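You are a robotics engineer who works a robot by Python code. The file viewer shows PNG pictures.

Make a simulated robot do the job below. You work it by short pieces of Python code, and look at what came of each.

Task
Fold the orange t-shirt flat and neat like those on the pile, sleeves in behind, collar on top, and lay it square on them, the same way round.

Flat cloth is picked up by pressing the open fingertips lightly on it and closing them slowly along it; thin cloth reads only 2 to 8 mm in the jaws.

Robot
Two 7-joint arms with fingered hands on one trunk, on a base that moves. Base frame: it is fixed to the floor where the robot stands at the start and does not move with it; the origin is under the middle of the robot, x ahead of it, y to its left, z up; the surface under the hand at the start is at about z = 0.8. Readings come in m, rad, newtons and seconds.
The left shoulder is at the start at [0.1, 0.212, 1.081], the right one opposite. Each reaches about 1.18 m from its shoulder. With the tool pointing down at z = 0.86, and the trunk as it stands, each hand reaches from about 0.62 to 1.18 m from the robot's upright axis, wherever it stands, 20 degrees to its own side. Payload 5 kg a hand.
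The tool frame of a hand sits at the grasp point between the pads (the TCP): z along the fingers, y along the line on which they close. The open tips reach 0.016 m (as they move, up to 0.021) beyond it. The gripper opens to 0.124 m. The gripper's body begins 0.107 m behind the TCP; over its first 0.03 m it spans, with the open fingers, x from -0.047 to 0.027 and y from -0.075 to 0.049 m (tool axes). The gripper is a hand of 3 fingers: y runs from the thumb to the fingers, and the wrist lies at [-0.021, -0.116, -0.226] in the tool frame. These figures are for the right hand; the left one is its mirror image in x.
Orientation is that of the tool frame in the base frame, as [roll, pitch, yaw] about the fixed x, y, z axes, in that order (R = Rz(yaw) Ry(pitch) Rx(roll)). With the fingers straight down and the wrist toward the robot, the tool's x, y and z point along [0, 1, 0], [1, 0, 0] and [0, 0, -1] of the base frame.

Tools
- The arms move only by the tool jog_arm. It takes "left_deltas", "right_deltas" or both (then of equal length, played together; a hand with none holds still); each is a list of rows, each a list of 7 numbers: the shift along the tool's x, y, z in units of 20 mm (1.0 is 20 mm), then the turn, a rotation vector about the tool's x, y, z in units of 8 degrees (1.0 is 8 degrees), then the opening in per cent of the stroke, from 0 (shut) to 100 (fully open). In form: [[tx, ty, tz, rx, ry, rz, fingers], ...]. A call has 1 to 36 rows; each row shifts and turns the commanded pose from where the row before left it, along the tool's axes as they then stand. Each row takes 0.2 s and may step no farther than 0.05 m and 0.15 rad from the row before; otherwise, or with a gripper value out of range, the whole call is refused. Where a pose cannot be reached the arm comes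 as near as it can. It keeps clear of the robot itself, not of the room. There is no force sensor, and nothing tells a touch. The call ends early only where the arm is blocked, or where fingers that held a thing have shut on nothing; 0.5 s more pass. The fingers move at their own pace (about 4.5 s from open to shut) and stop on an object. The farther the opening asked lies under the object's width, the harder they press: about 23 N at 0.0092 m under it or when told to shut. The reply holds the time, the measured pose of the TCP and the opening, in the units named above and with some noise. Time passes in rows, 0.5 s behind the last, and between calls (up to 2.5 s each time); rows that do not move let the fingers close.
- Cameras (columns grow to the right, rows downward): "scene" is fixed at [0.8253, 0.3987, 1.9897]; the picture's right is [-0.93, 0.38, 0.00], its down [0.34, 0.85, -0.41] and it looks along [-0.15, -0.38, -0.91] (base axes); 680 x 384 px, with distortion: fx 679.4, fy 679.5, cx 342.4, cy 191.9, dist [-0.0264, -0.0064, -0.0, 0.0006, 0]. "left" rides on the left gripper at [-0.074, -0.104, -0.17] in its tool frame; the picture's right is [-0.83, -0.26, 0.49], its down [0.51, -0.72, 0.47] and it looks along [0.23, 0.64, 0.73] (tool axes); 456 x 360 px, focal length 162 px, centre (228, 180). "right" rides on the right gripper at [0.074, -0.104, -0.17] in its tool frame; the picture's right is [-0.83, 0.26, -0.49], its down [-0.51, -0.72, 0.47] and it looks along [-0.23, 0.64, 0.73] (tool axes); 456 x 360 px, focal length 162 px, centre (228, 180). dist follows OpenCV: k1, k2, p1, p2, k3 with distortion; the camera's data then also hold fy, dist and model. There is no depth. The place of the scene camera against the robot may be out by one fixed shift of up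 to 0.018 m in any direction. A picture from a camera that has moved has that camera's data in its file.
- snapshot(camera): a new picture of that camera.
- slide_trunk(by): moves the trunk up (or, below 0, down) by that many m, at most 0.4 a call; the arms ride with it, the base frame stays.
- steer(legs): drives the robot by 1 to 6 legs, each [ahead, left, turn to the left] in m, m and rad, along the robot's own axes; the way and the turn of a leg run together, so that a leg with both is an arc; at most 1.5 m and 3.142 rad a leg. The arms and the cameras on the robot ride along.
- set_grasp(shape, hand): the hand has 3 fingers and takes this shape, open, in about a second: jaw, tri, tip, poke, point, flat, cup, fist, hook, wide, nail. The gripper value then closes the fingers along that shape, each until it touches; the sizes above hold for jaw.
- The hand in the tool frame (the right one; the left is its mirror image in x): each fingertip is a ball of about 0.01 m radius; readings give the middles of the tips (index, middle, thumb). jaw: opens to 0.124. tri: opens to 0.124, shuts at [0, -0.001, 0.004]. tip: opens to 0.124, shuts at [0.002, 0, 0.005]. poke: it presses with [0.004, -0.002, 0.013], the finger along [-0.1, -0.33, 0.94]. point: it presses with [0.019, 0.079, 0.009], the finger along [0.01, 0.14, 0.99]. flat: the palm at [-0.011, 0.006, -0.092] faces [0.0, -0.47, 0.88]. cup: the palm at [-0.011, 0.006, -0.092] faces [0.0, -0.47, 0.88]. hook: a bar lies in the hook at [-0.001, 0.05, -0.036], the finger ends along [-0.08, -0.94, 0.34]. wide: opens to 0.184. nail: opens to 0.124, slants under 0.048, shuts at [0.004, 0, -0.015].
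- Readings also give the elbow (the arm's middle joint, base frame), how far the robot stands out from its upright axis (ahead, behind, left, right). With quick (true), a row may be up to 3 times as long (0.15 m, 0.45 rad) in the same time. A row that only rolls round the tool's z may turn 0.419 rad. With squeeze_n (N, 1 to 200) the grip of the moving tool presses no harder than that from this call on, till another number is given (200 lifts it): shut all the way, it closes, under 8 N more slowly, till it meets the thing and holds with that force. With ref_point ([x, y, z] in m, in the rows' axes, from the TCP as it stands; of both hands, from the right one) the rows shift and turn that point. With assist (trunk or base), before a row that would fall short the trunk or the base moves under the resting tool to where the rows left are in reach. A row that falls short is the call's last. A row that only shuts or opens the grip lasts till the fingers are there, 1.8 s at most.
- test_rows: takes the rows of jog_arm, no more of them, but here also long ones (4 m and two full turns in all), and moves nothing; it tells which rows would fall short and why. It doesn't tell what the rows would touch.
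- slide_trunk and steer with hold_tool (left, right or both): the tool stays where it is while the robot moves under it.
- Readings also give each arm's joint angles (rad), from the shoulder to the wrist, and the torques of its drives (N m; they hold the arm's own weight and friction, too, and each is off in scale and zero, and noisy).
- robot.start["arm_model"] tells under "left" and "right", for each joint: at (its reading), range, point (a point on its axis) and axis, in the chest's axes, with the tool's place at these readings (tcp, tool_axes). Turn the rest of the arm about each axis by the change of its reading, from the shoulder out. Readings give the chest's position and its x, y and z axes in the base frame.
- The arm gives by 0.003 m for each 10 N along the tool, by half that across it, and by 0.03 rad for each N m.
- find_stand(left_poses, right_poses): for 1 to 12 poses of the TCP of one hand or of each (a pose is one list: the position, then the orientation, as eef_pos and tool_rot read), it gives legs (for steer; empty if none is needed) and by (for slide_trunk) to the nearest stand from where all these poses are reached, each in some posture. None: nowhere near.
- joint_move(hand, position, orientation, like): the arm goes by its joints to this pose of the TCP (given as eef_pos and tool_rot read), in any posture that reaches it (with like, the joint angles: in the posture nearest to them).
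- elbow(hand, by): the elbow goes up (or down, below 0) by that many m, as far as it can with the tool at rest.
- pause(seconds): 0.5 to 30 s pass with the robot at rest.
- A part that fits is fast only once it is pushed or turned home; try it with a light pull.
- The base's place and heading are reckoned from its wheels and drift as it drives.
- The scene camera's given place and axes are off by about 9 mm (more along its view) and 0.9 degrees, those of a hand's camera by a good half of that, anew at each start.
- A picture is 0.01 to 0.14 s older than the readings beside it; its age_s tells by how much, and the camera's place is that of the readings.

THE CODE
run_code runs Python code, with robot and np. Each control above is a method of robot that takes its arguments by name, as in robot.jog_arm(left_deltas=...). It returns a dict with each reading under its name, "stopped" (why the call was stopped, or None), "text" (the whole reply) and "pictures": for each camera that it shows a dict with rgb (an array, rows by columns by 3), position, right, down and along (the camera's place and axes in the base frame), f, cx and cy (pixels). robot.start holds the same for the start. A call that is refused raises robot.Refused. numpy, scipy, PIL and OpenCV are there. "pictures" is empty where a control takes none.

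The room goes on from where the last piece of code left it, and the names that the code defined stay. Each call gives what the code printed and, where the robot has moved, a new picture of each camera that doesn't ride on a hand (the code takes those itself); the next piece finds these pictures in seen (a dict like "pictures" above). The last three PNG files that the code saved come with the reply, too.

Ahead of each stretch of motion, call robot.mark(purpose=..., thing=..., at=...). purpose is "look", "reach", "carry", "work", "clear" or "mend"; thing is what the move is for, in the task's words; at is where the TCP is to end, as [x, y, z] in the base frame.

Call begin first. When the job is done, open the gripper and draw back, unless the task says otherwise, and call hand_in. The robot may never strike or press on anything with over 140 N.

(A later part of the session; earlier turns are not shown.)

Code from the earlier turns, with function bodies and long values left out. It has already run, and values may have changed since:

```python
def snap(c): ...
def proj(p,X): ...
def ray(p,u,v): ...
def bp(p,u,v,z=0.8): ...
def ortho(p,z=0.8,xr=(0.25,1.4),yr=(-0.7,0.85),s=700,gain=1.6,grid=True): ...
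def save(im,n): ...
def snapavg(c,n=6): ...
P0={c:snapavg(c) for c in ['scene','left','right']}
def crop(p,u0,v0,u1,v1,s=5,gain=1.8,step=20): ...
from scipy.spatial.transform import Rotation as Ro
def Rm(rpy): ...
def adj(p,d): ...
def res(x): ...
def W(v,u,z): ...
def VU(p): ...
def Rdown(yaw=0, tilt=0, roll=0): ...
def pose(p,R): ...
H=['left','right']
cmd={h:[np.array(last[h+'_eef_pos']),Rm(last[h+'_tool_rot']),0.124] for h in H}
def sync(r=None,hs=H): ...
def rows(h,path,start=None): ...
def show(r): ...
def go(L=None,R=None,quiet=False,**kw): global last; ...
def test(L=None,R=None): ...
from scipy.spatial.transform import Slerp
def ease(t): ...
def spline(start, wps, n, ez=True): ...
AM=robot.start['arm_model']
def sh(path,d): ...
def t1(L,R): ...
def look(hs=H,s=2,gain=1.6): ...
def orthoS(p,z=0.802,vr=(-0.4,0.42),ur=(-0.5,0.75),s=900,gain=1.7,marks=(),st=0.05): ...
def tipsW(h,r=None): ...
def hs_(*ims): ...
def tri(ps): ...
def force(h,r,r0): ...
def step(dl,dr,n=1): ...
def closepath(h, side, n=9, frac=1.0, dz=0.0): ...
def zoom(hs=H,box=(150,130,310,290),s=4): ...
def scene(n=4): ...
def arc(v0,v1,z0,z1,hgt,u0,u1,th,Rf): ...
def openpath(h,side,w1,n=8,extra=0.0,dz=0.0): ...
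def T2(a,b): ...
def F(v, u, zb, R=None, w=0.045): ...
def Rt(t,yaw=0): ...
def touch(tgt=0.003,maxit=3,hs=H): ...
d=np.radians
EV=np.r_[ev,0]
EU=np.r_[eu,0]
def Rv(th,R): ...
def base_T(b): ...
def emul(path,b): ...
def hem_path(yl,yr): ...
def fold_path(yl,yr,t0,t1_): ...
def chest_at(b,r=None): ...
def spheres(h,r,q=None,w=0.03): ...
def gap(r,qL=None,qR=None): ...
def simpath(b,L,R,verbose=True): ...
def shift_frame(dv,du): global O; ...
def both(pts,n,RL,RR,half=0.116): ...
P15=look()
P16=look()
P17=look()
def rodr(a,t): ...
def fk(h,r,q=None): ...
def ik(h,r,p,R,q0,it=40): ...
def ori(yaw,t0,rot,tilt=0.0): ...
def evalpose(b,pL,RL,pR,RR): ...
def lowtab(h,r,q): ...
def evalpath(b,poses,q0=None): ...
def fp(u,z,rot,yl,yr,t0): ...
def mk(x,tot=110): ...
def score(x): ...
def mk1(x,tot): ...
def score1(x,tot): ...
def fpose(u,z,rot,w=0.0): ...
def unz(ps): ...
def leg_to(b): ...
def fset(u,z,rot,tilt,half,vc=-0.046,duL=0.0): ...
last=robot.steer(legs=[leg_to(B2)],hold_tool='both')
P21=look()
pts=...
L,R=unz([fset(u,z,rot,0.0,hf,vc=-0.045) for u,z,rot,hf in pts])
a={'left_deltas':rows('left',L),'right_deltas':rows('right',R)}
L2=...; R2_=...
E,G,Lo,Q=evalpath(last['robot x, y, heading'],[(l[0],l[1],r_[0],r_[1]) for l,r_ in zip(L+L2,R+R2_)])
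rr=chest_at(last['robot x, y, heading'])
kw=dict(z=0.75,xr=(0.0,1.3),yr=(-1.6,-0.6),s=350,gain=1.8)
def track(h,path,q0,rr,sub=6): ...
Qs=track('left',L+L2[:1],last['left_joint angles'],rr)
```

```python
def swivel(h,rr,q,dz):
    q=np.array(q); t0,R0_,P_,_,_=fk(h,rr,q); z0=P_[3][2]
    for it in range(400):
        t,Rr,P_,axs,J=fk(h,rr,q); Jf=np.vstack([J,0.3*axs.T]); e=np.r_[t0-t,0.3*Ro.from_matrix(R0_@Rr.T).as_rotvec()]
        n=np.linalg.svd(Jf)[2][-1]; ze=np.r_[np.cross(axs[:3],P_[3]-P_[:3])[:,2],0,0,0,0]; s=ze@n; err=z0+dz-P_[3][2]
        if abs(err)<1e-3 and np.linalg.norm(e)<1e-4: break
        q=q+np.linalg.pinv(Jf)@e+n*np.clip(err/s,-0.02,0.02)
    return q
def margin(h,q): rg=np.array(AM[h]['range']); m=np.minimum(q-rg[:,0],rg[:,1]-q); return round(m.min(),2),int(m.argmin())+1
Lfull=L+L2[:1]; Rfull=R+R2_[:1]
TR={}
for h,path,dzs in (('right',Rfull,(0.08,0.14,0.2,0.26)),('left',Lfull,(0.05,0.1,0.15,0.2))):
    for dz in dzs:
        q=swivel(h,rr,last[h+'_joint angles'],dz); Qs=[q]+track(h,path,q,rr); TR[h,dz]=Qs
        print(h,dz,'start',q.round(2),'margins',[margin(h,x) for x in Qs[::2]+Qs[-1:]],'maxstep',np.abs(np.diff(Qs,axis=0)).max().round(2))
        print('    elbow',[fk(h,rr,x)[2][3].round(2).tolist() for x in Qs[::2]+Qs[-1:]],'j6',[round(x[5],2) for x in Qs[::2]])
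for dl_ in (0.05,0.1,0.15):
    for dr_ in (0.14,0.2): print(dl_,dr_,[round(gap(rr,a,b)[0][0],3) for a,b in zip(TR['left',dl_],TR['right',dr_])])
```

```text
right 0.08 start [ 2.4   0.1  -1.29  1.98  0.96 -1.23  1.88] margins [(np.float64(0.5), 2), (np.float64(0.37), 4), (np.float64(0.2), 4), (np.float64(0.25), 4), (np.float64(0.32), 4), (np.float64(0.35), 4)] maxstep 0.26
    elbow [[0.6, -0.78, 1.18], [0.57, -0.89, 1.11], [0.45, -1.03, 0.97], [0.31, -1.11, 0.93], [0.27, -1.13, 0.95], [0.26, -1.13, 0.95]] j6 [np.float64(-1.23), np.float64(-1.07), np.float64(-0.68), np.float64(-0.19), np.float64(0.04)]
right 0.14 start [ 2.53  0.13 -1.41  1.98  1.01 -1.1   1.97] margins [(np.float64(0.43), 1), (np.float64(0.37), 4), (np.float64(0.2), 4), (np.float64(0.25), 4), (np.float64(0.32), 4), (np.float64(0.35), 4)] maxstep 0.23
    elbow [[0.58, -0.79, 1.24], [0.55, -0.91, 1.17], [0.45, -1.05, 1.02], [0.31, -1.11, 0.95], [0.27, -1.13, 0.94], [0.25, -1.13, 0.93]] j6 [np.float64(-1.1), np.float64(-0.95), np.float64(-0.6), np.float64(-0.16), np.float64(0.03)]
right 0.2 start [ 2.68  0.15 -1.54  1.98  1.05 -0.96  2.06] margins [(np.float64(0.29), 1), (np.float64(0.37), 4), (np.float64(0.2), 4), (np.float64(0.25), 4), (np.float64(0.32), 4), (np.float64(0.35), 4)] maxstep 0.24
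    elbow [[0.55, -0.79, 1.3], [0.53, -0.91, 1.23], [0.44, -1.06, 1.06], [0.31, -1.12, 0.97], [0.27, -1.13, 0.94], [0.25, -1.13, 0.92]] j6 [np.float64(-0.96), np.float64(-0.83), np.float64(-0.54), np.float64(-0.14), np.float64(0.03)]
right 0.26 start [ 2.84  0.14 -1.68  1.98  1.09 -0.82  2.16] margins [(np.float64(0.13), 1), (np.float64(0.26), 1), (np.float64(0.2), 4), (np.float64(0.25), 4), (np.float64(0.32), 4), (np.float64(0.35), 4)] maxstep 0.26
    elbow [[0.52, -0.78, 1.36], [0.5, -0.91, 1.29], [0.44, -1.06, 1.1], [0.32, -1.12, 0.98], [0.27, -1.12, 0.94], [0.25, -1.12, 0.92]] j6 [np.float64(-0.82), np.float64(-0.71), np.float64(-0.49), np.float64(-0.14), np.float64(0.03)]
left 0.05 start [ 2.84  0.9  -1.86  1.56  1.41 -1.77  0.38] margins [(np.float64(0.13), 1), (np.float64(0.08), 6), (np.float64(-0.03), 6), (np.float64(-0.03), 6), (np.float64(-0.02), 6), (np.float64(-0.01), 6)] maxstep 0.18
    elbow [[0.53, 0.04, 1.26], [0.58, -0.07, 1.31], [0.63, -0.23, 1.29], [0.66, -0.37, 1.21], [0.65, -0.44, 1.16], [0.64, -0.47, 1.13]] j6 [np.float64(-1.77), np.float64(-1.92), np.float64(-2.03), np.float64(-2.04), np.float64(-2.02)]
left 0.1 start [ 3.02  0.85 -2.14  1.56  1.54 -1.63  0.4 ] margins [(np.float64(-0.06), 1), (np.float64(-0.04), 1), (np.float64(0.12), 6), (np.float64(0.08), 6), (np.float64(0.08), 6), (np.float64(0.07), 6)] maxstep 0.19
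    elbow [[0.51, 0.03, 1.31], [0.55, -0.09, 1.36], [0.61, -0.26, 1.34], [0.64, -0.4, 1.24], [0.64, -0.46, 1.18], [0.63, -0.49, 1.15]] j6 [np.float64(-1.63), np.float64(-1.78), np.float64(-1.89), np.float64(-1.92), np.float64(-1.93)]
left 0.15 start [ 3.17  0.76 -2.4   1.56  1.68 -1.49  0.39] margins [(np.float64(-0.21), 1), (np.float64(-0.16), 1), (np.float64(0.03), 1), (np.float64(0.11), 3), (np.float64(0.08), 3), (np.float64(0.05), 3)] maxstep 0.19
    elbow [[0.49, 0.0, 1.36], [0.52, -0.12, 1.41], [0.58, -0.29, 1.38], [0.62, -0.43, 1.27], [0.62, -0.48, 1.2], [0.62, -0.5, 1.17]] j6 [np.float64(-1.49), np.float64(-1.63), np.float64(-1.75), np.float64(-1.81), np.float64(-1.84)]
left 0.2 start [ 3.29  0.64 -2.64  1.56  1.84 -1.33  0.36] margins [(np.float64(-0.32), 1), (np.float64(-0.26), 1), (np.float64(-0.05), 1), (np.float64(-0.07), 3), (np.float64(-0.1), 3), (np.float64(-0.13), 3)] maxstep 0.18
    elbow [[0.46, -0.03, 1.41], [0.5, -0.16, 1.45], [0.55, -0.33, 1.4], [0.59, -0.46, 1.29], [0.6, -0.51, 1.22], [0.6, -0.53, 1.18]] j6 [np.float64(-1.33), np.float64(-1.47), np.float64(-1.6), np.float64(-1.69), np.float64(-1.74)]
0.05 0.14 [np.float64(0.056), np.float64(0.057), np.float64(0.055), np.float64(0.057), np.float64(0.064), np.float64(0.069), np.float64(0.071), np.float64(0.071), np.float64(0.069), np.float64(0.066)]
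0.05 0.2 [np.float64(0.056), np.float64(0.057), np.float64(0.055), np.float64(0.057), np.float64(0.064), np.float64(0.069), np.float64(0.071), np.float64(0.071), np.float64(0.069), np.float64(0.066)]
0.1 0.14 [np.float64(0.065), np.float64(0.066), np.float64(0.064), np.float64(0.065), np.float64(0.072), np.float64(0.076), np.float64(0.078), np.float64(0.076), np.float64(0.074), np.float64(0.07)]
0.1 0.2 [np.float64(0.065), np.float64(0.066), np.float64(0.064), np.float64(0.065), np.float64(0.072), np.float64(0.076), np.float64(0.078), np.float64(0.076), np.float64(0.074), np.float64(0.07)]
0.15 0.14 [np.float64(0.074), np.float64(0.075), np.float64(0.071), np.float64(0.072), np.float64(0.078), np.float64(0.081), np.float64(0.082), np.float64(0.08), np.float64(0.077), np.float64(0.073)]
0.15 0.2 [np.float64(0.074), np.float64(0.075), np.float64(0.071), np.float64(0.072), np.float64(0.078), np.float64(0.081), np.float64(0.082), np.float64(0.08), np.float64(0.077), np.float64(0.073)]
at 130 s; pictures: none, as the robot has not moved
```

```python
pts9=pts+[(-0.34,0.902,112,0.115)]
def rpath(rotR,tx,tz=0.0,late=1.0):
    out=[]
    for u,z,rot,hf in pts9:
        k=((rot-70)/42); kk=k**late
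        p,Rr,w=fset(u,z,70+(rotR-70)*kk,0.0,hf,vc=-0.045)[1]
        out.append((p,Rr@Ro.from_rotvec([tx*k,0,0]).as_matrix()@Ro.from_rotvec([0,0,tz*k]).as_matrix(),w))
    return out
for dz in (0.2,):
  q0=swivel('right',rr,last['right_joint angles'],dz)
  for rotR in (112,100):
    for tx in (-0.5,-0.25,0,0.25):
      for tz in (0,0.35,-0.35):
        Qs=track('right',rpath(rotR,tx,tz),q0,rr,sub=3); e=np.array([fk('right',rr,x)[2][3] for x in Qs]); w_=fk('right',rr,Qs[-1])[2][5]
        g=min(gap(rr,a,b)[0][0] for a,b in zip(TR['left',0.05][1::2],Qs[::2]))
        print(dz,rotR,tx,tz,'elbow z',e[3:,2].round(2),'end',e[-1].round(2),'wrist',w_.round(2),'marg',min(margin('right',x) for x in Qs),'gap %.3f'%g,'j6 %.2f'%Qs[-1][5])
```

```text
0.2 112 -0.5 0 elbow z [1.06 0.99 0.96 0.95 0.94 0.94] end [ 0.27 -1.12  0.94] wrist [ 0.49 -0.74  0.86] marg (np.float64(-0.22), 7) gap 0.061 j6 -0.75
0.2 112 -0.5 0.35 elbow z [1.09 1.02 0.99 0.97 0.97 0.97] end [ 0.28 -1.13  0.97] wrist [ 0.48 -0.74  0.9 ] marg (np.float64(-0.24), 7) gap 0.061 j6 -0.78
0.2 112 -0.5 -0.35 elbow z [1.03 0.95 0.92 0.91 0.91 0.91] end [ 0.26 -1.12  0.91] wrist [ 0.51 -0.76  0.83] marg (np.float64(-0.25), 7) gap 0.060 j6 -0.70
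0.2 112 -0.25 0 elbow z [1.05 0.98 0.94 0.92 0.9  0.89] end [ 0.23 -1.12  0.89] wrist [ 0.53 -0.79  0.88] marg (np.float64(0.01), 7) gap 0.059 j6 -0.24
0.2 112 -0.25 0.35 elbow z [1.09 1.02 0.99 0.97 0.97 0.96] end [ 0.25 -1.14  0.96] wrist [ 0.52 -0.79  0.92] marg (np.float64(0.07), 4) gap 0.060 j6 -0.38
0.2 112 -0.25 -0.35 elbow z [1.01 0.92 0.86 0.81 0.78 0.76] end [ 0.19 -1.04  0.76] wrist [ 0.55 -0.8   0.85] marg (np.float64(0.14), 4) gap 0.059 j6 0.09
0.2 112 0 0 elbow z [1.06 1.   0.97 0.95 0.94 0.94] end [ 0.25 -1.13  0.94] wrist [ 0.58 -0.83  0.9 ] marg (np.float64(0.2), 4) gap 0.057 j6 0.08
0.2 112 0 0.35 elbow z [1.1  1.04 1.03 1.02 1.02 1.02] end [ 0.28 -1.14  1.02] wrist [ 0.57 -0.82  0.94] marg (np.float64(0.18), 4) gap 0.058 j6 -0.06
0.2 112 0 -0.35 elbow z [1.03 0.94 0.9  0.88 0.87 0.87] end [ 0.25 -1.1   0.87] wrist [ 0.6  -0.83  0.86] marg (np.float64(0.23), 4) gap 0.055 j6 0.30
0.2 112 0.25 0 elbow z [1.11 1.14 1.16 1.16 1.15 1.14] end [ 0.36 -1.11  1.14] wrist [ 0.63 -0.85  0.91] marg (np.float64(0.2), 3) gap 0.048 j6 0.55
0.2 112 0.25 0.35 elbow z [1.12 1.08 1.04 1.   0.99 0.98] end [ 0.29 -1.13  0.98] wrist [ 0.63 -0.84  0.95] marg (np.float64(0.3), 4) gap 0.051 j6 -0.41
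0.2 112 0.25 -0.35 elbow z [1.1  1.08 1.07 1.06 1.05 1.05] end [ 0.35 -1.12  1.05] wrist [ 0.66 -0.85  0.88] marg (np.float64(0.33), 1) gap 0.044 j6 0.66
0.2 100 -0.5 0 elbow z [1.11 1.03 1.   0.98 0.98 0.97] end [ 0.28 -1.13  0.97] wrist [ 0.49 -0.75  0.89] marg (np.float64(0.01), 4) gap 0.059 j6 -0.74
0.2 100 -0.5 0.35 elbow z [1.14 1.07 1.03 1.01 1.   1.  ] end [ 0.29 -1.13  1.  ] wrist [ 0.48 -0.73  0.93] marg (np.float64(-0.01), 4) gap 0.059 j6 -0.84
0.2 100 -0.5 -0.35 elbow z [1.07 1.   0.96 0.95 0.94 0.94] end [ 0.26 -1.13  0.94] wrist [ 0.51 -0.77  0.86] marg (np.float64(-0.01), 7) gap 0.057 j6 -0.61
0.2 100 -0.25 0 elbow z [1.1  1.03 1.   0.98 0.96 0.96] end [ 0.25 -1.13  0.96] wrist [ 0.53 -0.79  0.92] marg (np.float64(0.09), 4) gap 0.057 j6 -0.31
0.2 100 -0.25 0.35 elbow z [1.14 1.07 1.03 1.02 1.01 1.01] end [ 0.27 -1.14  1.01] wrist [ 0.52 -0.78  0.95] marg (np.float64(0.07), 4) gap 0.058 j6 -0.48
0.2 100 -0.25 -0.35 elbow z [1.07 0.99 0.94 0.9  0.88 0.86] end [ 0.22 -1.1   0.86] wrist [ 0.55 -0.81  0.89] marg (np.float64(0.14), 4) gap 0.054 j6 -0.03
0.2 100 0 0 elbow z [1.12 1.06 1.04 1.03 1.02 1.02] end [ 0.28 -1.14  1.02] wrist [ 0.58 -0.82  0.94] marg (np.float64(0.19), 4) gap 0.047 j6 -0.01
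0.2 100 0 0.35 elbow z [1.15 1.09 1.07 1.06 1.05 1.05] end [ 0.28 -1.14  1.05] wrist [ 0.57 -0.81  0.98] marg (np.float64(0.18), 4) gap 0.050 j6 -0.24
0.2 100 0 -0.35 elbow z [1.09 1.03 1.   0.98 0.98 0.97] end [ 0.27 -1.13  0.97] wrist [ 0.6  -0.84  0.91] marg (np.float64(0.24), 4) gap 0.045 j6 0.22
0.2 100 0.25 0 elbow z [1.15 1.11 1.04 1.   0.99 0.98] end [ 0.29 -1.13  0.98] wrist [ 0.63 -0.84  0.96] marg (np.float64(0.31), 1) gap 0.033 j6 -0.42
0.2 100 0.25 0.35 elbow z [1.15 1.11 1.07 1.05 1.04 1.03] end [ 0.31 -1.13  1.03] wrist [ 0.63 -0.83  1.  ] marg (np.float64(0.3), 1) gap 0.038 j6 -0.45
0.2 100 0.25 -0.35 elbow z [1.17 1.17 1.15 1.13 1.13 1.12] end [ 0.35 -1.11  1.12] wrist [ 0.66 -0.85  0.93] marg (np.float64(0.31), 1) gap 0.030 j6 0.55
at 130 s; pictures: none, as the robot has not moved
```

```python
def lpath(rotL,tx,tz=0.0):
    out=[]
    for u,z,rot,hf in pts9:
        k=((rot-70)/42)
        p,Rr,w=fset(u,z,70+(rotL-70)*k,0.0,hf,vc=-0.045)[0]
        out.append((p,Rr@Ro.from_rotvec([tx*min(1,k*1.6),0,0]).as_matrix()@Ro.from_rotvec([0,0,tz*k]).as_matrix(),w))
    return out
q0=swivel('right',rr,last['right_joint angles'],0.2); RP=rpath(106,0,0.27); QR=track('right',RP,q0,rr,sub=3)
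print([fk('right',rr,x)[2][3].round(2).tolist() for x in QR],[round(x[5],2) for x in QR],np.abs(np.diff(QR,axis=0)).max(0).round(2))
for dz in (0,0.05):
  for tx in (0,-0.12,-0.25):
    QL=track('left',lpath(110,tx),swivel('left',rr,last['left_joint angles'],dz),rr,sub=3)
    print(dz,tx,min(margin('left',x) for x in QL),[round(gap(rr,a,b)[0][0],3) for a,b in zip(QL,QR)],QL[-1].round(2))
```

```text
[[0.55, -0.83, 1.28], [0.53, -0.9, 1.25], [0.5, -0.98, 1.19], [0.45, -1.05, 1.12], [0.39, -1.1, 1.06], [0.33, -1.12, 1.04], [0.3, -1.13, 1.03], [0.29, -1.14, 1.03], [0.28, -1.14, 1.03]] [np.float64(-0.95), np.float64(-0.89), np.float64(-0.81), np.float64(-0.68), np.float64(-0.5), np.float64(-0.33), np.float64(-0.21), np.float64(-0.16), np.float64(-0.1)] [0.17 0.19 0.06 0.11 0.13 0.17 0.08]
0 0 (np.float64(-0.15), 6) [np.float64(0.048), np.float64(0.046), np.float64(0.048), np.float64(0.055), np.float64(0.06), np.float64(0.064), np.float64(0.065), np.float64(0.063), np.float64(0.065)] [ 2.31 -0.14 -1.93  0.82  1.01 -2.07  0.45]
0 -0.12 (np.float64(-0.1), 6) [np.float64(0.047), np.float64(0.042), np.float64(0.042), np.float64(0.049), np.float64(0.055), np.float64(0.06), np.float64(0.062), np.float64(0.061), np.float64(0.063)] [ 2.33 -0.08 -1.91  0.99  0.97 -2.03  0.51]
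0 -0.25 (np.float64(-0.03), 6) [np.float64(0.045), np.float64(0.039), np.float64(0.039), np.float64(0.046), np.float64(0.053), np.float64(0.058), np.float64(0.061), np.float64(0.06), np.float64(0.063)] [ 2.35 -0.01 -1.89  1.14  0.92 -1.98  0.55]
0.05 0 (np.float64(-0.03), 6) [np.float64(0.057), np.float64(0.055), np.float64(0.057), np.float64(0.064), np.float64(0.069), np.float64(0.072), np.float64(0.072), np.float64(0.07), np.float64(0.071)] [ 2.38 -0.18 -2.12  0.82  1.23 -1.99  0.5 ]
0.05 -0.12 (np.float64(0.03), 6) [np.float64(0.056), np.float64(0.052), np.float64(0.052), np.float64(0.059), np.float64(0.066), np.float64(0.07), np.float64(0.071), np.float64(0.069), np.float64(0.071)] [ 2.42 -0.12 -2.09  0.99  1.18 -1.94  0.56]
0.05 -0.25 (np.float64(0.1), 1) [np.float64(0.055), np.float64(0.049), np.float64(0.05), np.float64(0.058), np.float64(0.063), np.float64(0.065), np.float64(0.066), np.float64(0.066), np.float64(0.071)] [ 2.45 -0.06 -2.07  1.14  1.13 -1.88  0.62]
at 130 s; pictures: none, as the robot has not moved
```

```python
robot.mark(purpose='work',thing='orange t-shirt, fold the collar half over onto the pile',at=list(map(float,W(0.067,-0.34,0.905))))
last=robot.elbow(hand='right',by=0.2); print(last['stopped'],last['time'])
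last=robot.elbow(hand='left',by=0.06); print(last['text']); sync()
rr=last; LP=lpath(110,-0.2); RP=rpath(106,0,0.27)
QL=track('left',LP,last['left_joint angles'],rr,sub=3); QR=track('right',RP,last['right_joint angles'],rr,sub=3)
print([fk('right',rr,x)[2][3].round(2).tolist() for x in QR]); print(min(margin('left',x) for x in QL),min(margin('right',x) for x in QR),[round(gap(rr,a,b)[0][0],3) for a,b in zip(QL,QR)])
print(t1(LP,RP)); P22=look(['left'])
```

```text
None 131.9
time: 133.2
left_eef_pos: [0.895, -0.1621, 1.1345]
left_tool_rot: [-2.757, -0.471, 1.323]
left_grip_width: 0.0
left_shape: jaw
left_fingertips: [[-0.0095, 0.0086, 0.0048], [0.0156, 0.0088, 0.0047], [0.0014, -0.0072, 0.0031]]
left_joint angles: [2.861, 0.899, -1.887, 1.562, 1.419, -1.763, 0.384]
left_joint torques: [35.38, -13.96, 16.05, -3.88, -0.41, 0.62, 0.18]
left_elbow: [0.5281, 0.038, 1.265]
right_eef_pos: [0.6704, -0.1732, 1.1302]
right_tool_rot: [2.897, -0.644, 1.858]
right_grip_width: 0.0
right_shape: jaw
right_fingertips: [[0.0081, 0.0135, 0.0058], [-0.015, 0.005, 0.0026], [0.0008, -0.0069, 0.0025]]
right_joint angles: [2.658, 0.147, -1.518, 1.984, 1.044, -0.986, 2.049]
right_joint torques: [29.6, 5.32, 16.76, -7.89, -1.25, 0.39, -0.18]
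right_elbow: [0.558, -0.7889, 1.286]
trunk travel left (down, up): [-0.266, 0.298]
robot x, y, heading: [0.074, -0.4581, -0.165]
stands out: [0.85, 0.3, 0.66, 0.32]
chest position: [0.1581, -0.473, 1.089]
chest axes: [[0.7916, -0.132, -0.5966], [0.1644, 0.9864, -0.0001], [0.5884, -0.098, 0.8026]]
[[0.55, -0.83, 1.27], [0.53, -0.9, 1.24], [0.5, -0.98, 1.18], [0.45, -1.05, 1.11], [0.39, -1.1, 1.05], [0.33, -1.12, 1.03], [0.3, -1.13, 1.03], [0.29, -1.14, 1.03], [0.28, -1.14, 1.03]]
(np.float64(0.08), 1) (np.float64(0.18), 4) [np.float64(0.056), np.float64(0.051), np.float64(0.052), np.float64(0.059), np.float64(0.066), np.float64(0.07), np.float64(0.072), np.float64(0.071), np.float64(0.073)]
every row is in reach
at 133 s; pictures: scene, left.png
```

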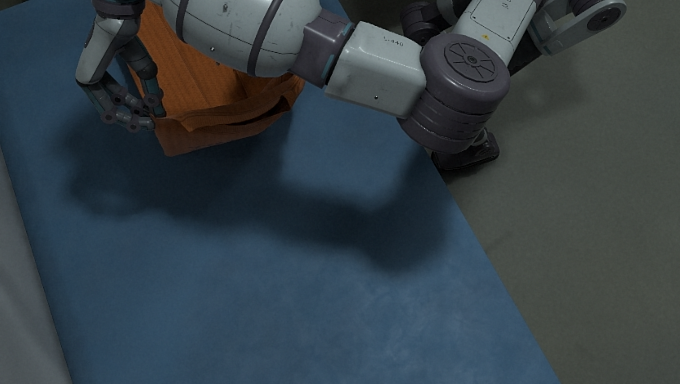

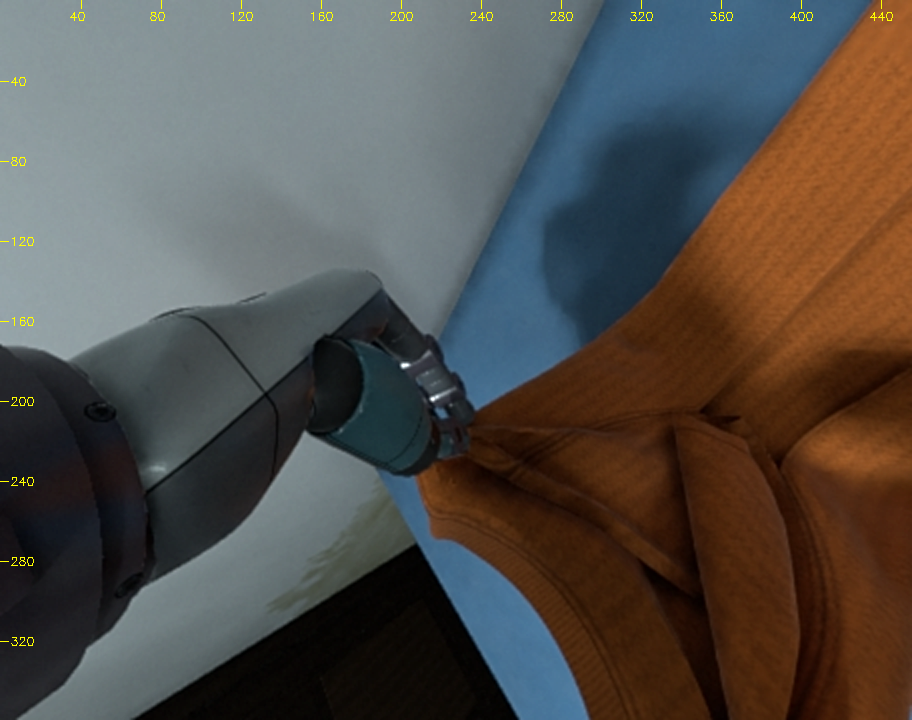

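```python
r=go(LP[:8],RP[:8],quick=True); print(r['text']); print(gap(last)); P23=look(); s23=scene(6)
save(crop(s23,60,0,340,170,s=4,gain=2.2),'c.png')
```

```text
t 136.2 stopped None
left [ 0.9235 -0.5733  0.9275] err [0.8429 0.1302 0.5   ] rot [-0.0049 -0.0039 -0.0011] w 0.0 vu [ 0.0678 -0.3239]
right [ 0.6979 -0.586   0.9216] err [-1.0508 -0.7179  0.6   ] rot [-0.0051 -0.0002  0.0053] w 0.0 vu [-0.1581 -0.3216]
time: 136.2
left_eef_pos: [0.9235, -0.5733, 0.9275]
left_tool_rot: [-2.513, -1.099, 0.992]
left_grip_width: 0.0
left_shape: jaw
left_fingertips: [[-0.0082, 0.0047, 0.0052], [0.016, 0.0084, 0.0058], [0.0019, -0.0053, 0.003]]
left_joint angles: [2.463, -0.023, -2.042, 1.161, 1.126, -1.93, 0.604]
left_joint torques: [48.99, 2.19, 11.65, -5.69, -0.74, -0.44, 0.15]
left_elbow: [0.661, -0.3861, 1.181]
right_eef_pos: [0.6979, -0.586, 0.9216]
right_tool_rot: [-2.909, -1.295, 1.276]
right_grip_width: 0.0
right_shape: jaw
right_fingertips: [[0.0091, 0.0121, 0.0055], [-0.0157, 0.0054, 0.0036], [0.0005, -0.0073, 0.0038]]
right_joint angles: [1.993, 1.152, -1.6, 2.258, 0.71, -0.169, 2.126]
right_joint torques: [24.78, 4.28, 16.88, 2.88, -0.19, 1.15, -0.31]
right_elbow: [0.2878, -1.1381, 1.028]
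left joints allow a turn about the tool's z of: [1.571, -0.698]
right joints allow a turn about the tool's z of: [1.396, -2.269]
trunk travel left (down, up): [-0.266, 0.298]
robot x, y, heading: [0.074, -0.4581, -0.165]
stands out: [0.94, 0.3, 0.29, 0.71]
chest position: [0.1578, -0.473, 1.0894]
chest axes: [[0.7919, -0.1322, -0.5962], [0.1645, 0.9864, -0.0001], [0.5881, -0.098, 0.8029]]
((np.float64(0.07023755304669763), 4, 12), np.float64(0.912202134094894), np.float64(0.903054282613513))
at 137 s; pictures: scene, left.png, right.png, c.png
```

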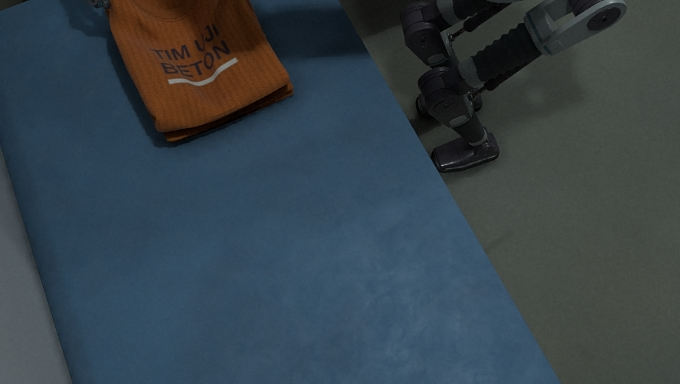

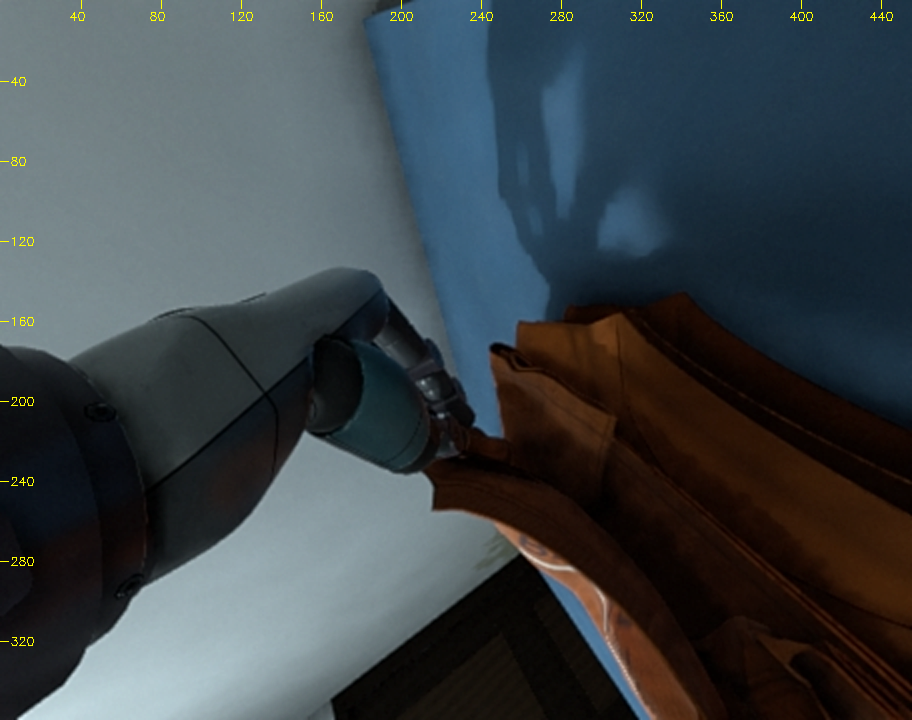

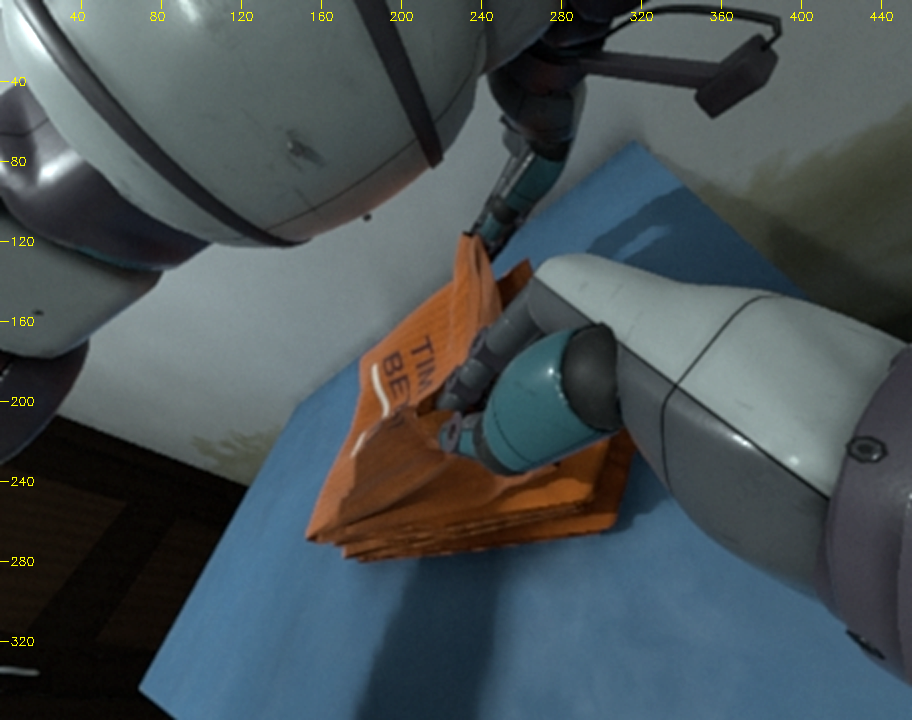

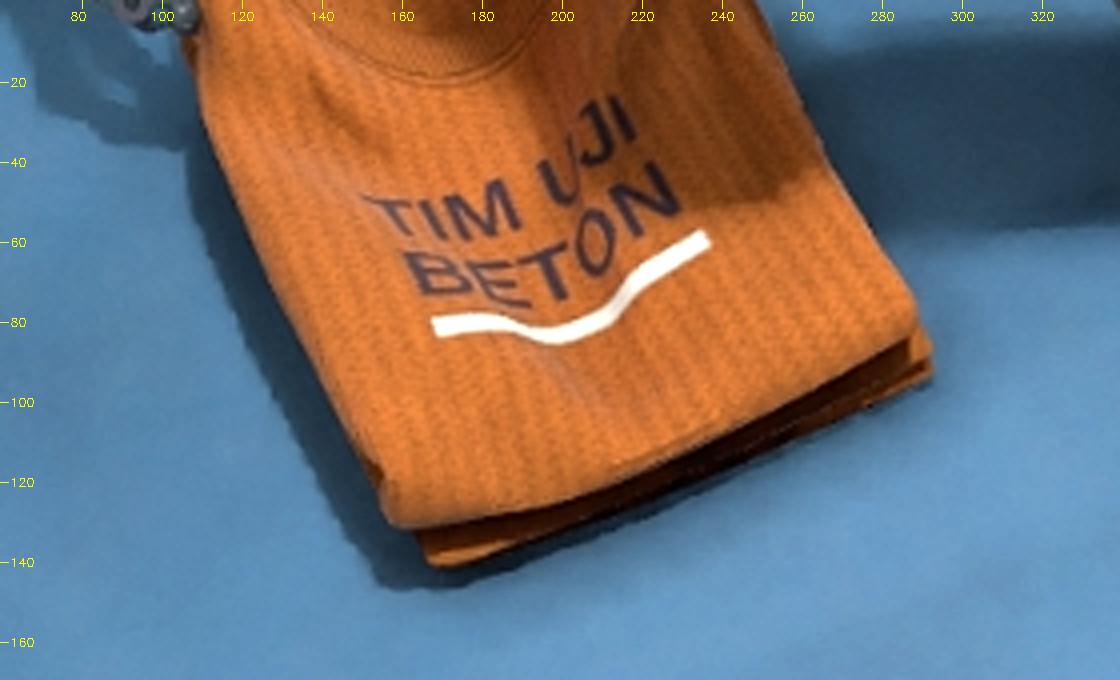

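```python
save(orthoS(s23,z=0.87,vr=(-0.25,0.16),ur=(-0.45,0.03),s=2000,gain=2.0),'a.png')
save(crop(P23['right'],130,100,330,300,s=5,gain=2.0),'b.png')
save(crop(P23['left'],190,130,456,360,s=4,gain=3.5),'c.png')
print('foldNear',T2((s23,(288.5,78)),(P23['right'],(153,268))),'foldFar',T2((s23,(157,130)),(P23['right'],(180,181))))
print('bar far',T2((s23,(167.5,81.5)),(P23['right'],(187.5,182.5))),'bar near',T2((s23,(236,59)),(P23['right'],(177,227))))
print('pile mid NL',T2((s23,(292,88)),(P23['right'],(171,274))))
```

```text
foldNear (array([-0.1792, -0.0364,  0.8768]), array([0.5, 0.5])) foldFar (array([ 0.0875, -0.0251,  0.9   ]), array([0.9, 0.5]))
bar far (array([ 0.0324, -0.1079,  0.9068]), array([1. , 0.6])) bar near (array([-0.1032, -0.1116,  0.8905]), array([0.1, 0.1]))
pile mid NL (array([-0.1823, -0.0411,  0.8312]), array([1.8, 1.8]))
at 137 s; pictures: a.png, b.png, c.png
```

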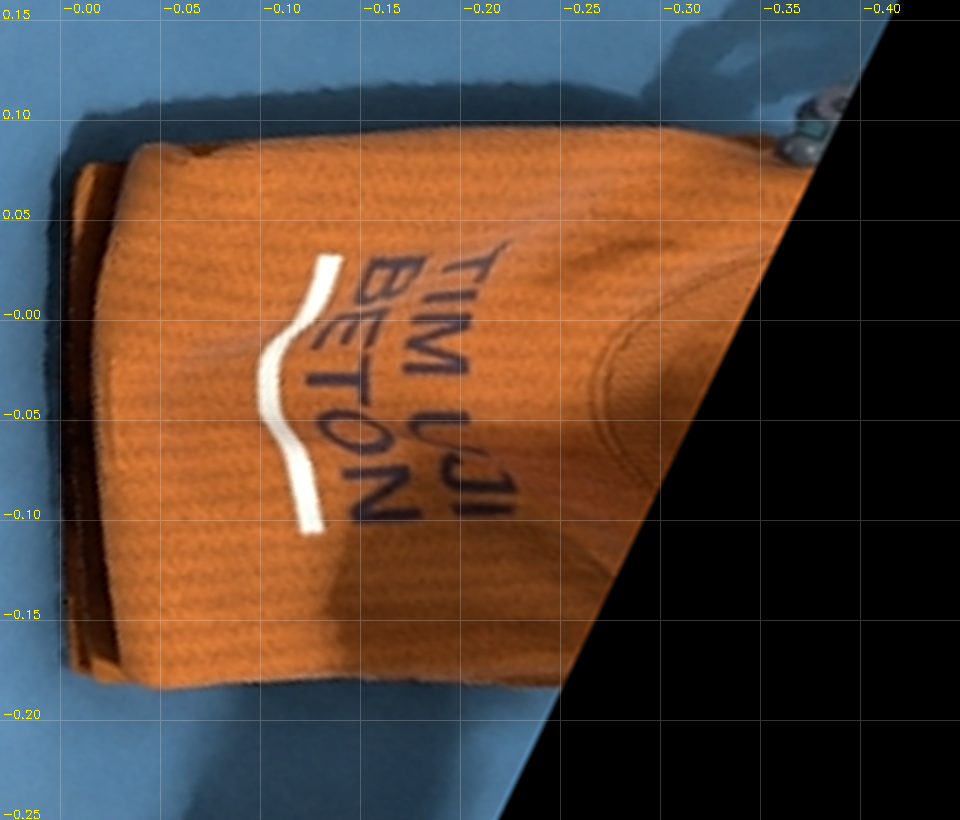

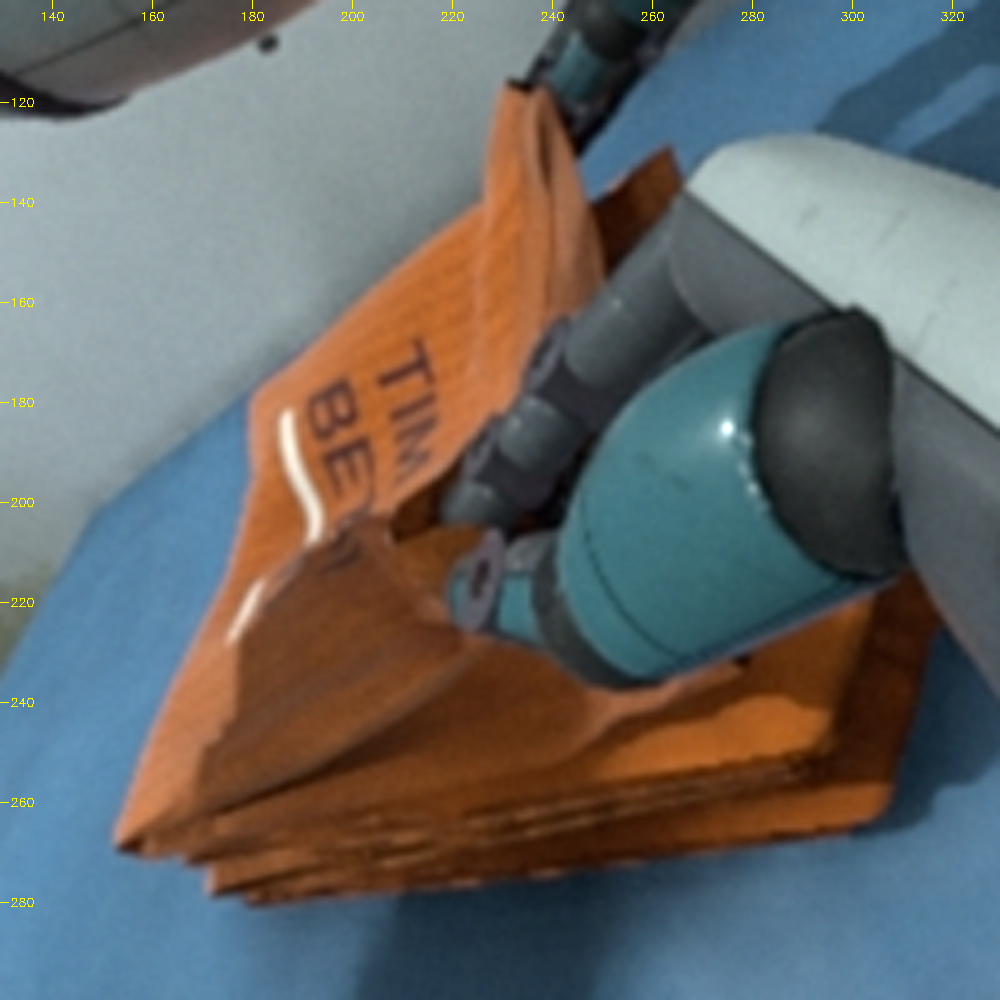

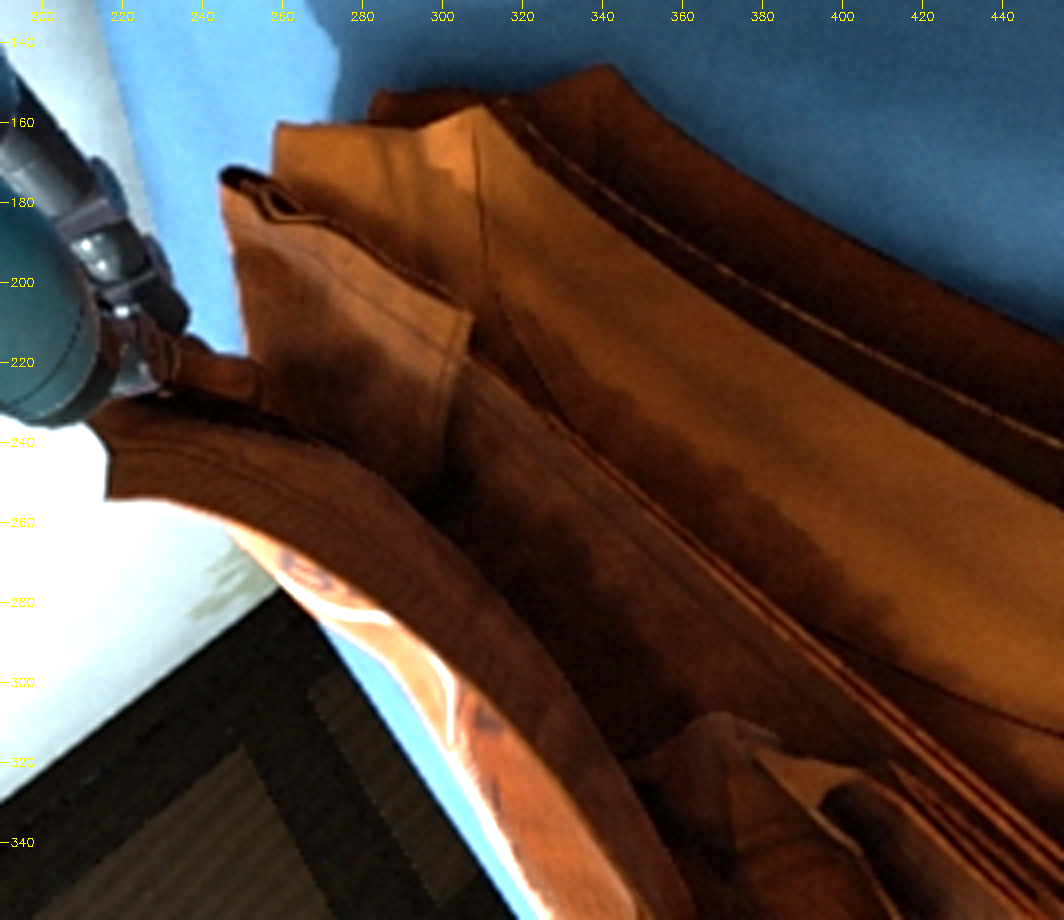

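```python
RLe,RRe=cmd['left'][1],cmd['right'][1]
L=spline(cmd['left'],[(W(0.070,-0.34,0.914),RLe,0),(W(0.073,-0.351,0.9),Rv(d(2),RLe),0)],7)
R=spline(cmd['right'],[(W(-0.160,-0.338,0.91),RRe,0),(W(-0.163,-0.348,0.899),Rv(d(3),RRe),0)],7)
print(t1(L,R))
QL=track('left',L,last['left_joint angles'],last,sub=1); QR=track('right',R,last['right_joint angles'],last,sub=1)
print(QL[-1].round(2),QR[-1].round(2),fk('right',last,QR[-1])[2][3],gap(last,QL[-1],QR[-1]))
r=go(L,R); print(tipsW('left'),tipsW('right'),r['right_elbow']); P24={h:snapavg(h,4) for h in H}; s24=scene(6)
save(orthoS(s24,z=0.875,vr=(-0.25,0.16),ur=(-0.45,0.03),s=2000,gain=2.0),'a.png')
save(crop(P24['right'],130,100,330,300,s=5,gain=2.0),'b.png')
save(crop(P24['left'],190,130,456,360,s=4,gain=3.0),'c.png')
```

```text
every row is in reach
[ 2.4  -0.11 -2.08  1.02  1.11 -1.92  0.56] [ 1.95  1.19 -1.63  2.22  0.71 -0.04  2.1 ] [ 0.2668 -1.1435  1.0218] ((np.float64(0.06612836964602398), 4, 12), np.float64(0.8830418520348302), np.float64(0.8778969530335188))
t 138.6 stopped None
left [ 0.9313 -0.5998  0.9009] err [0.8667 0.1732 0.9   ] rot [-0.0015 -0.0005 -0.001 ] w 0.0 vu [ 0.0739 -0.3509]
right [ 0.6945 -0.6135  0.9   ] err [-0.2534 -0.8796  1.    ] rot [-0.0005 -0.0057 -0.0015] w 0.0 vu [-0.1633 -0.3489]
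[array([ 0.9329, -0.5994,  0.8903]), array([ 0.9428, -0.5888,  0.9121]), array([ 0.9264, -0.5964,  0.9031])] [array([ 0.7075, -0.6069,  0.9069]), array([ 0.6988, -0.6137,  0.8836]), array([ 0.6874, -0.6092,  0.9001])] [0.2671, -1.144, 1.024]
at 139 s; pictures: scene, a.png, b.png, c.png
```

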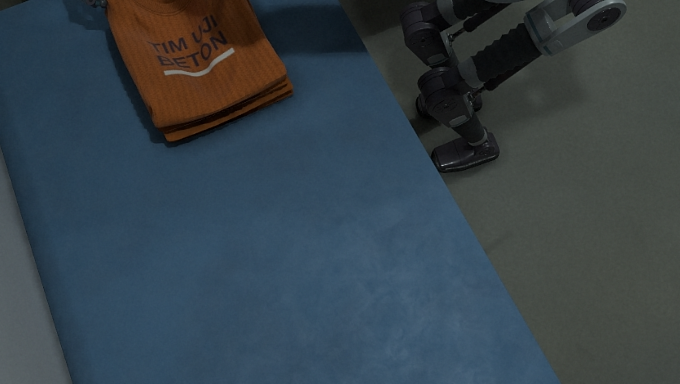

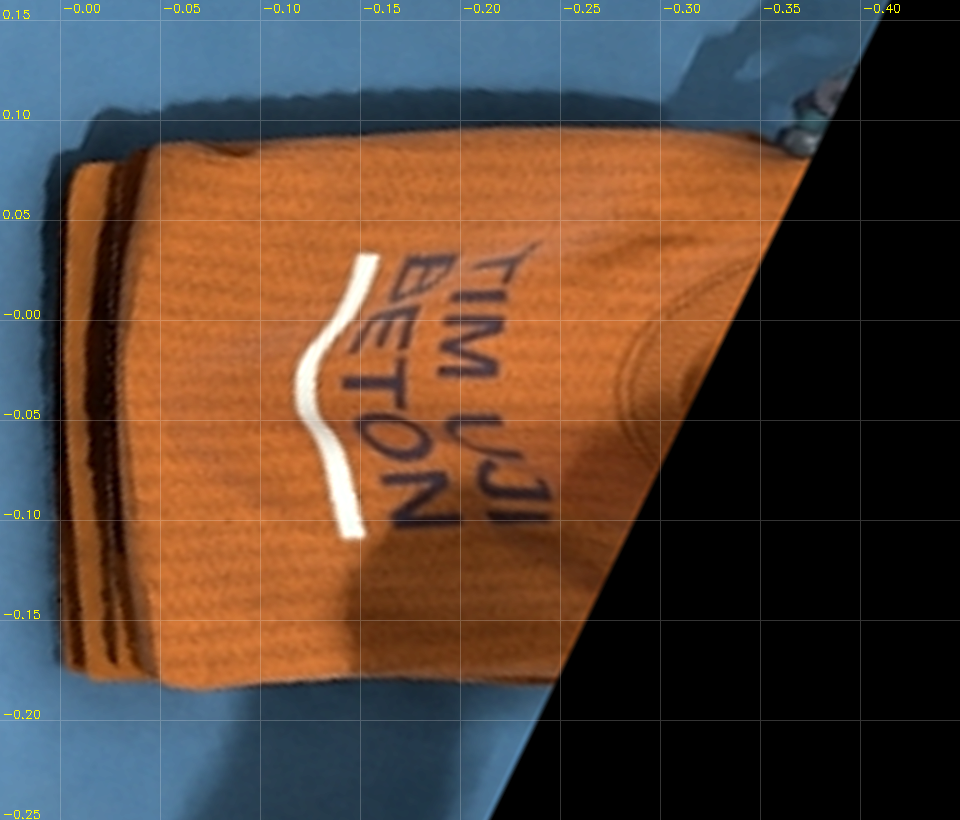

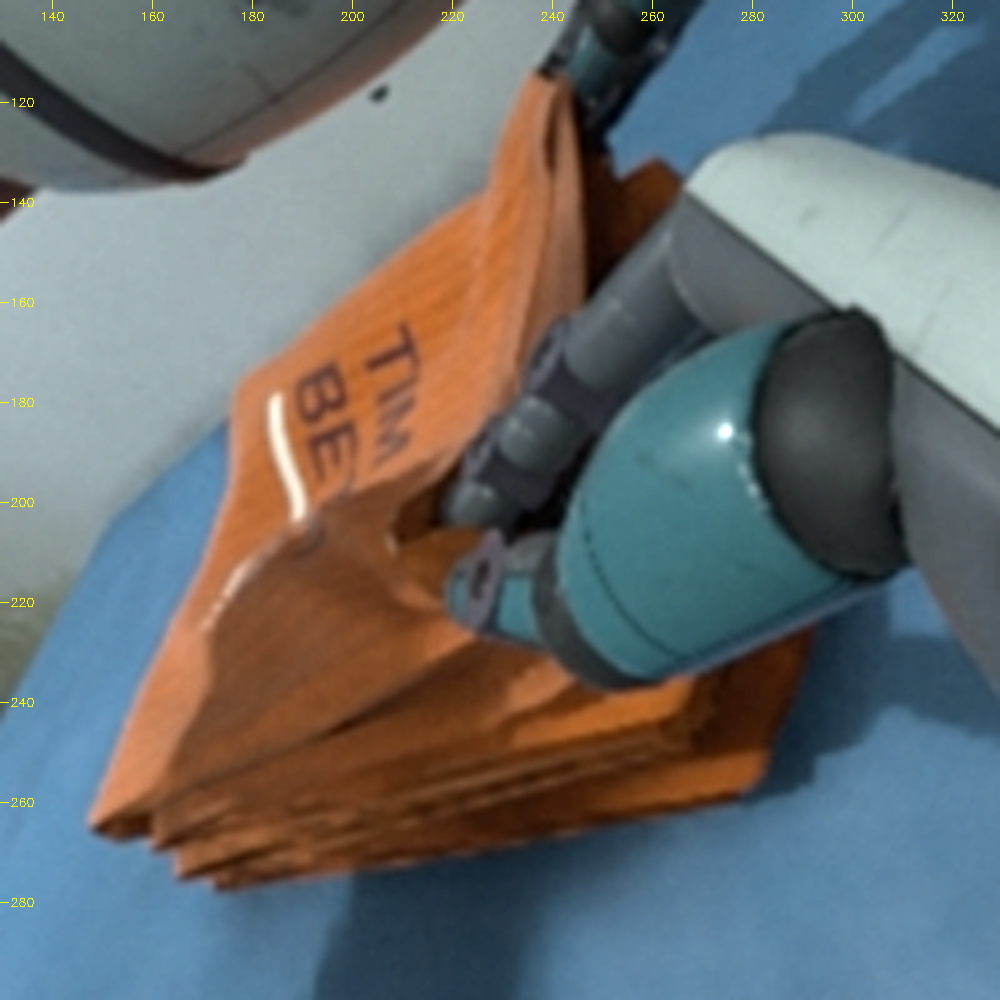

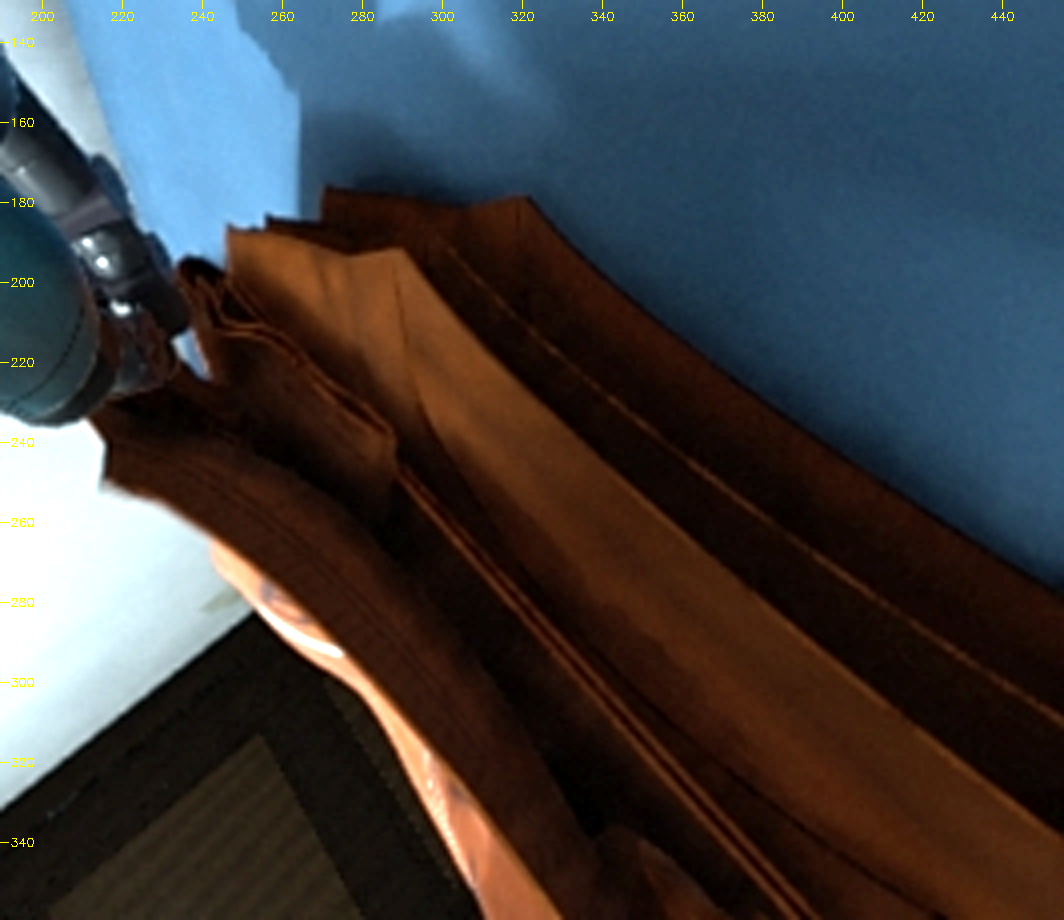

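```python
L=openpath('left',1,0.028,n=6); R=openpath('right',-1,0.028,n=6)
RLe,RRe=cmd['left'][1],cmd['right'][1]
L+=spline(L[-1],[(L[-1][0]+0.025*EV-0.022*EU+[0,0,0.001],RLe,0.028),(L[-1][0]+0.06*EV-0.04*EU+[0,0,0.008],RLe,0.028)],8)
R+=spline(R[-1],[(R[-1][0]-0.025*EV-0.022*EU+[0,0,0.002],RRe,0.028),(R[-1][0]-0.06*EV-0.04*EU+[0,0,0.01],RRe,0.028)],8)
print(t1(L,R))
QL=track('left',L,last['left_joint angles'],last,sub=1); QR=track('right',R,last['right_joint angles'],last,sub=2)
print(QL[-1].round(2),[q.round(2) for q in QR[3::3]],[fk('right',last,q)[2][3].round(2) for q in QR[3::3]],min(gap(last,a,b)[0][0] for a,b in zip(QL,QR)))
```

```text
every row is in reach
[ 2.23 -0.35 -1.97  0.36  0.86 -1.76  0.21] [array([ 1.92,  1.21, -1.6 ,  2.24,  0.71, -0.05,  2.09]), array([ 1.92,  1.23, -1.6 ,  2.26,  0.71, -0.05,  2.09]), array([ 2.03,  1.3 , -1.74,  2.29,  0.72,  0.01,  2.08]), array([ 2.2 ,  1.37, -1.92,  2.34,  0.69,  0.05,  2.11])] [array([ 0.26, -1.15,  1.02]), array([ 0.25, -1.15,  1.02]), array([ 0.22, -1.16,  1.04]), array([ 0.19, -1.16,  1.06])] 0.06027626732542913
at 141 s; pictures: scene
```

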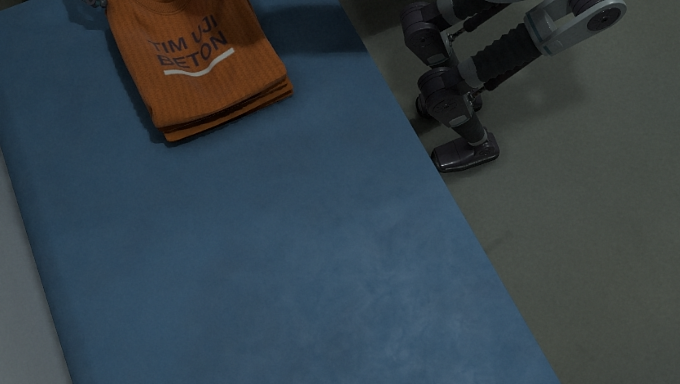

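```python
robot.mark(purpose='clear',thing='orange t-shirt on the pile',at=list(map(float,L[-1][0])))
r=go(L,R); print(r['right_elbow'],gap(last)); P25={h:snapavg(h,4) for h in H}; s25=scene(6)
save(orthoS(s25,z=0.875,vr=(-0.25,0.16),ur=(-0.45,0.03),s=2000,gain=2.0),'a.png')
save(crop(P25['right'],110,80,330,290,s=5,gain=2.0),'b.png')
save(crop(P25['left'],190,130,456,360,s=4,gain=2.5),'c.png')
```

```text
t 144.4 stopped None
left [ 1.0068 -0.635   0.9086] err [-0.1517  0.7692  0.6   ] rot [ 0.0007 -0.0008  0.0003] w 0.0281 vu [ 0.1469 -0.391 ]
right [ 0.6231 -0.6561  0.9105] err [-0.4624 -0.4466  1.5   ] rot [-0.0015 -0.0055 -0.001 ] w 0.0282 vu [-0.2374 -0.3866]
[0.1828, -1.162, 1.069] ((np.float64(0.0757056625970228), 2, 14), np.float64(0.8918639804714029), np.float64(0.8900378490540889))
at 144 s; pictures: scene, a.png, b.png, c.png
```

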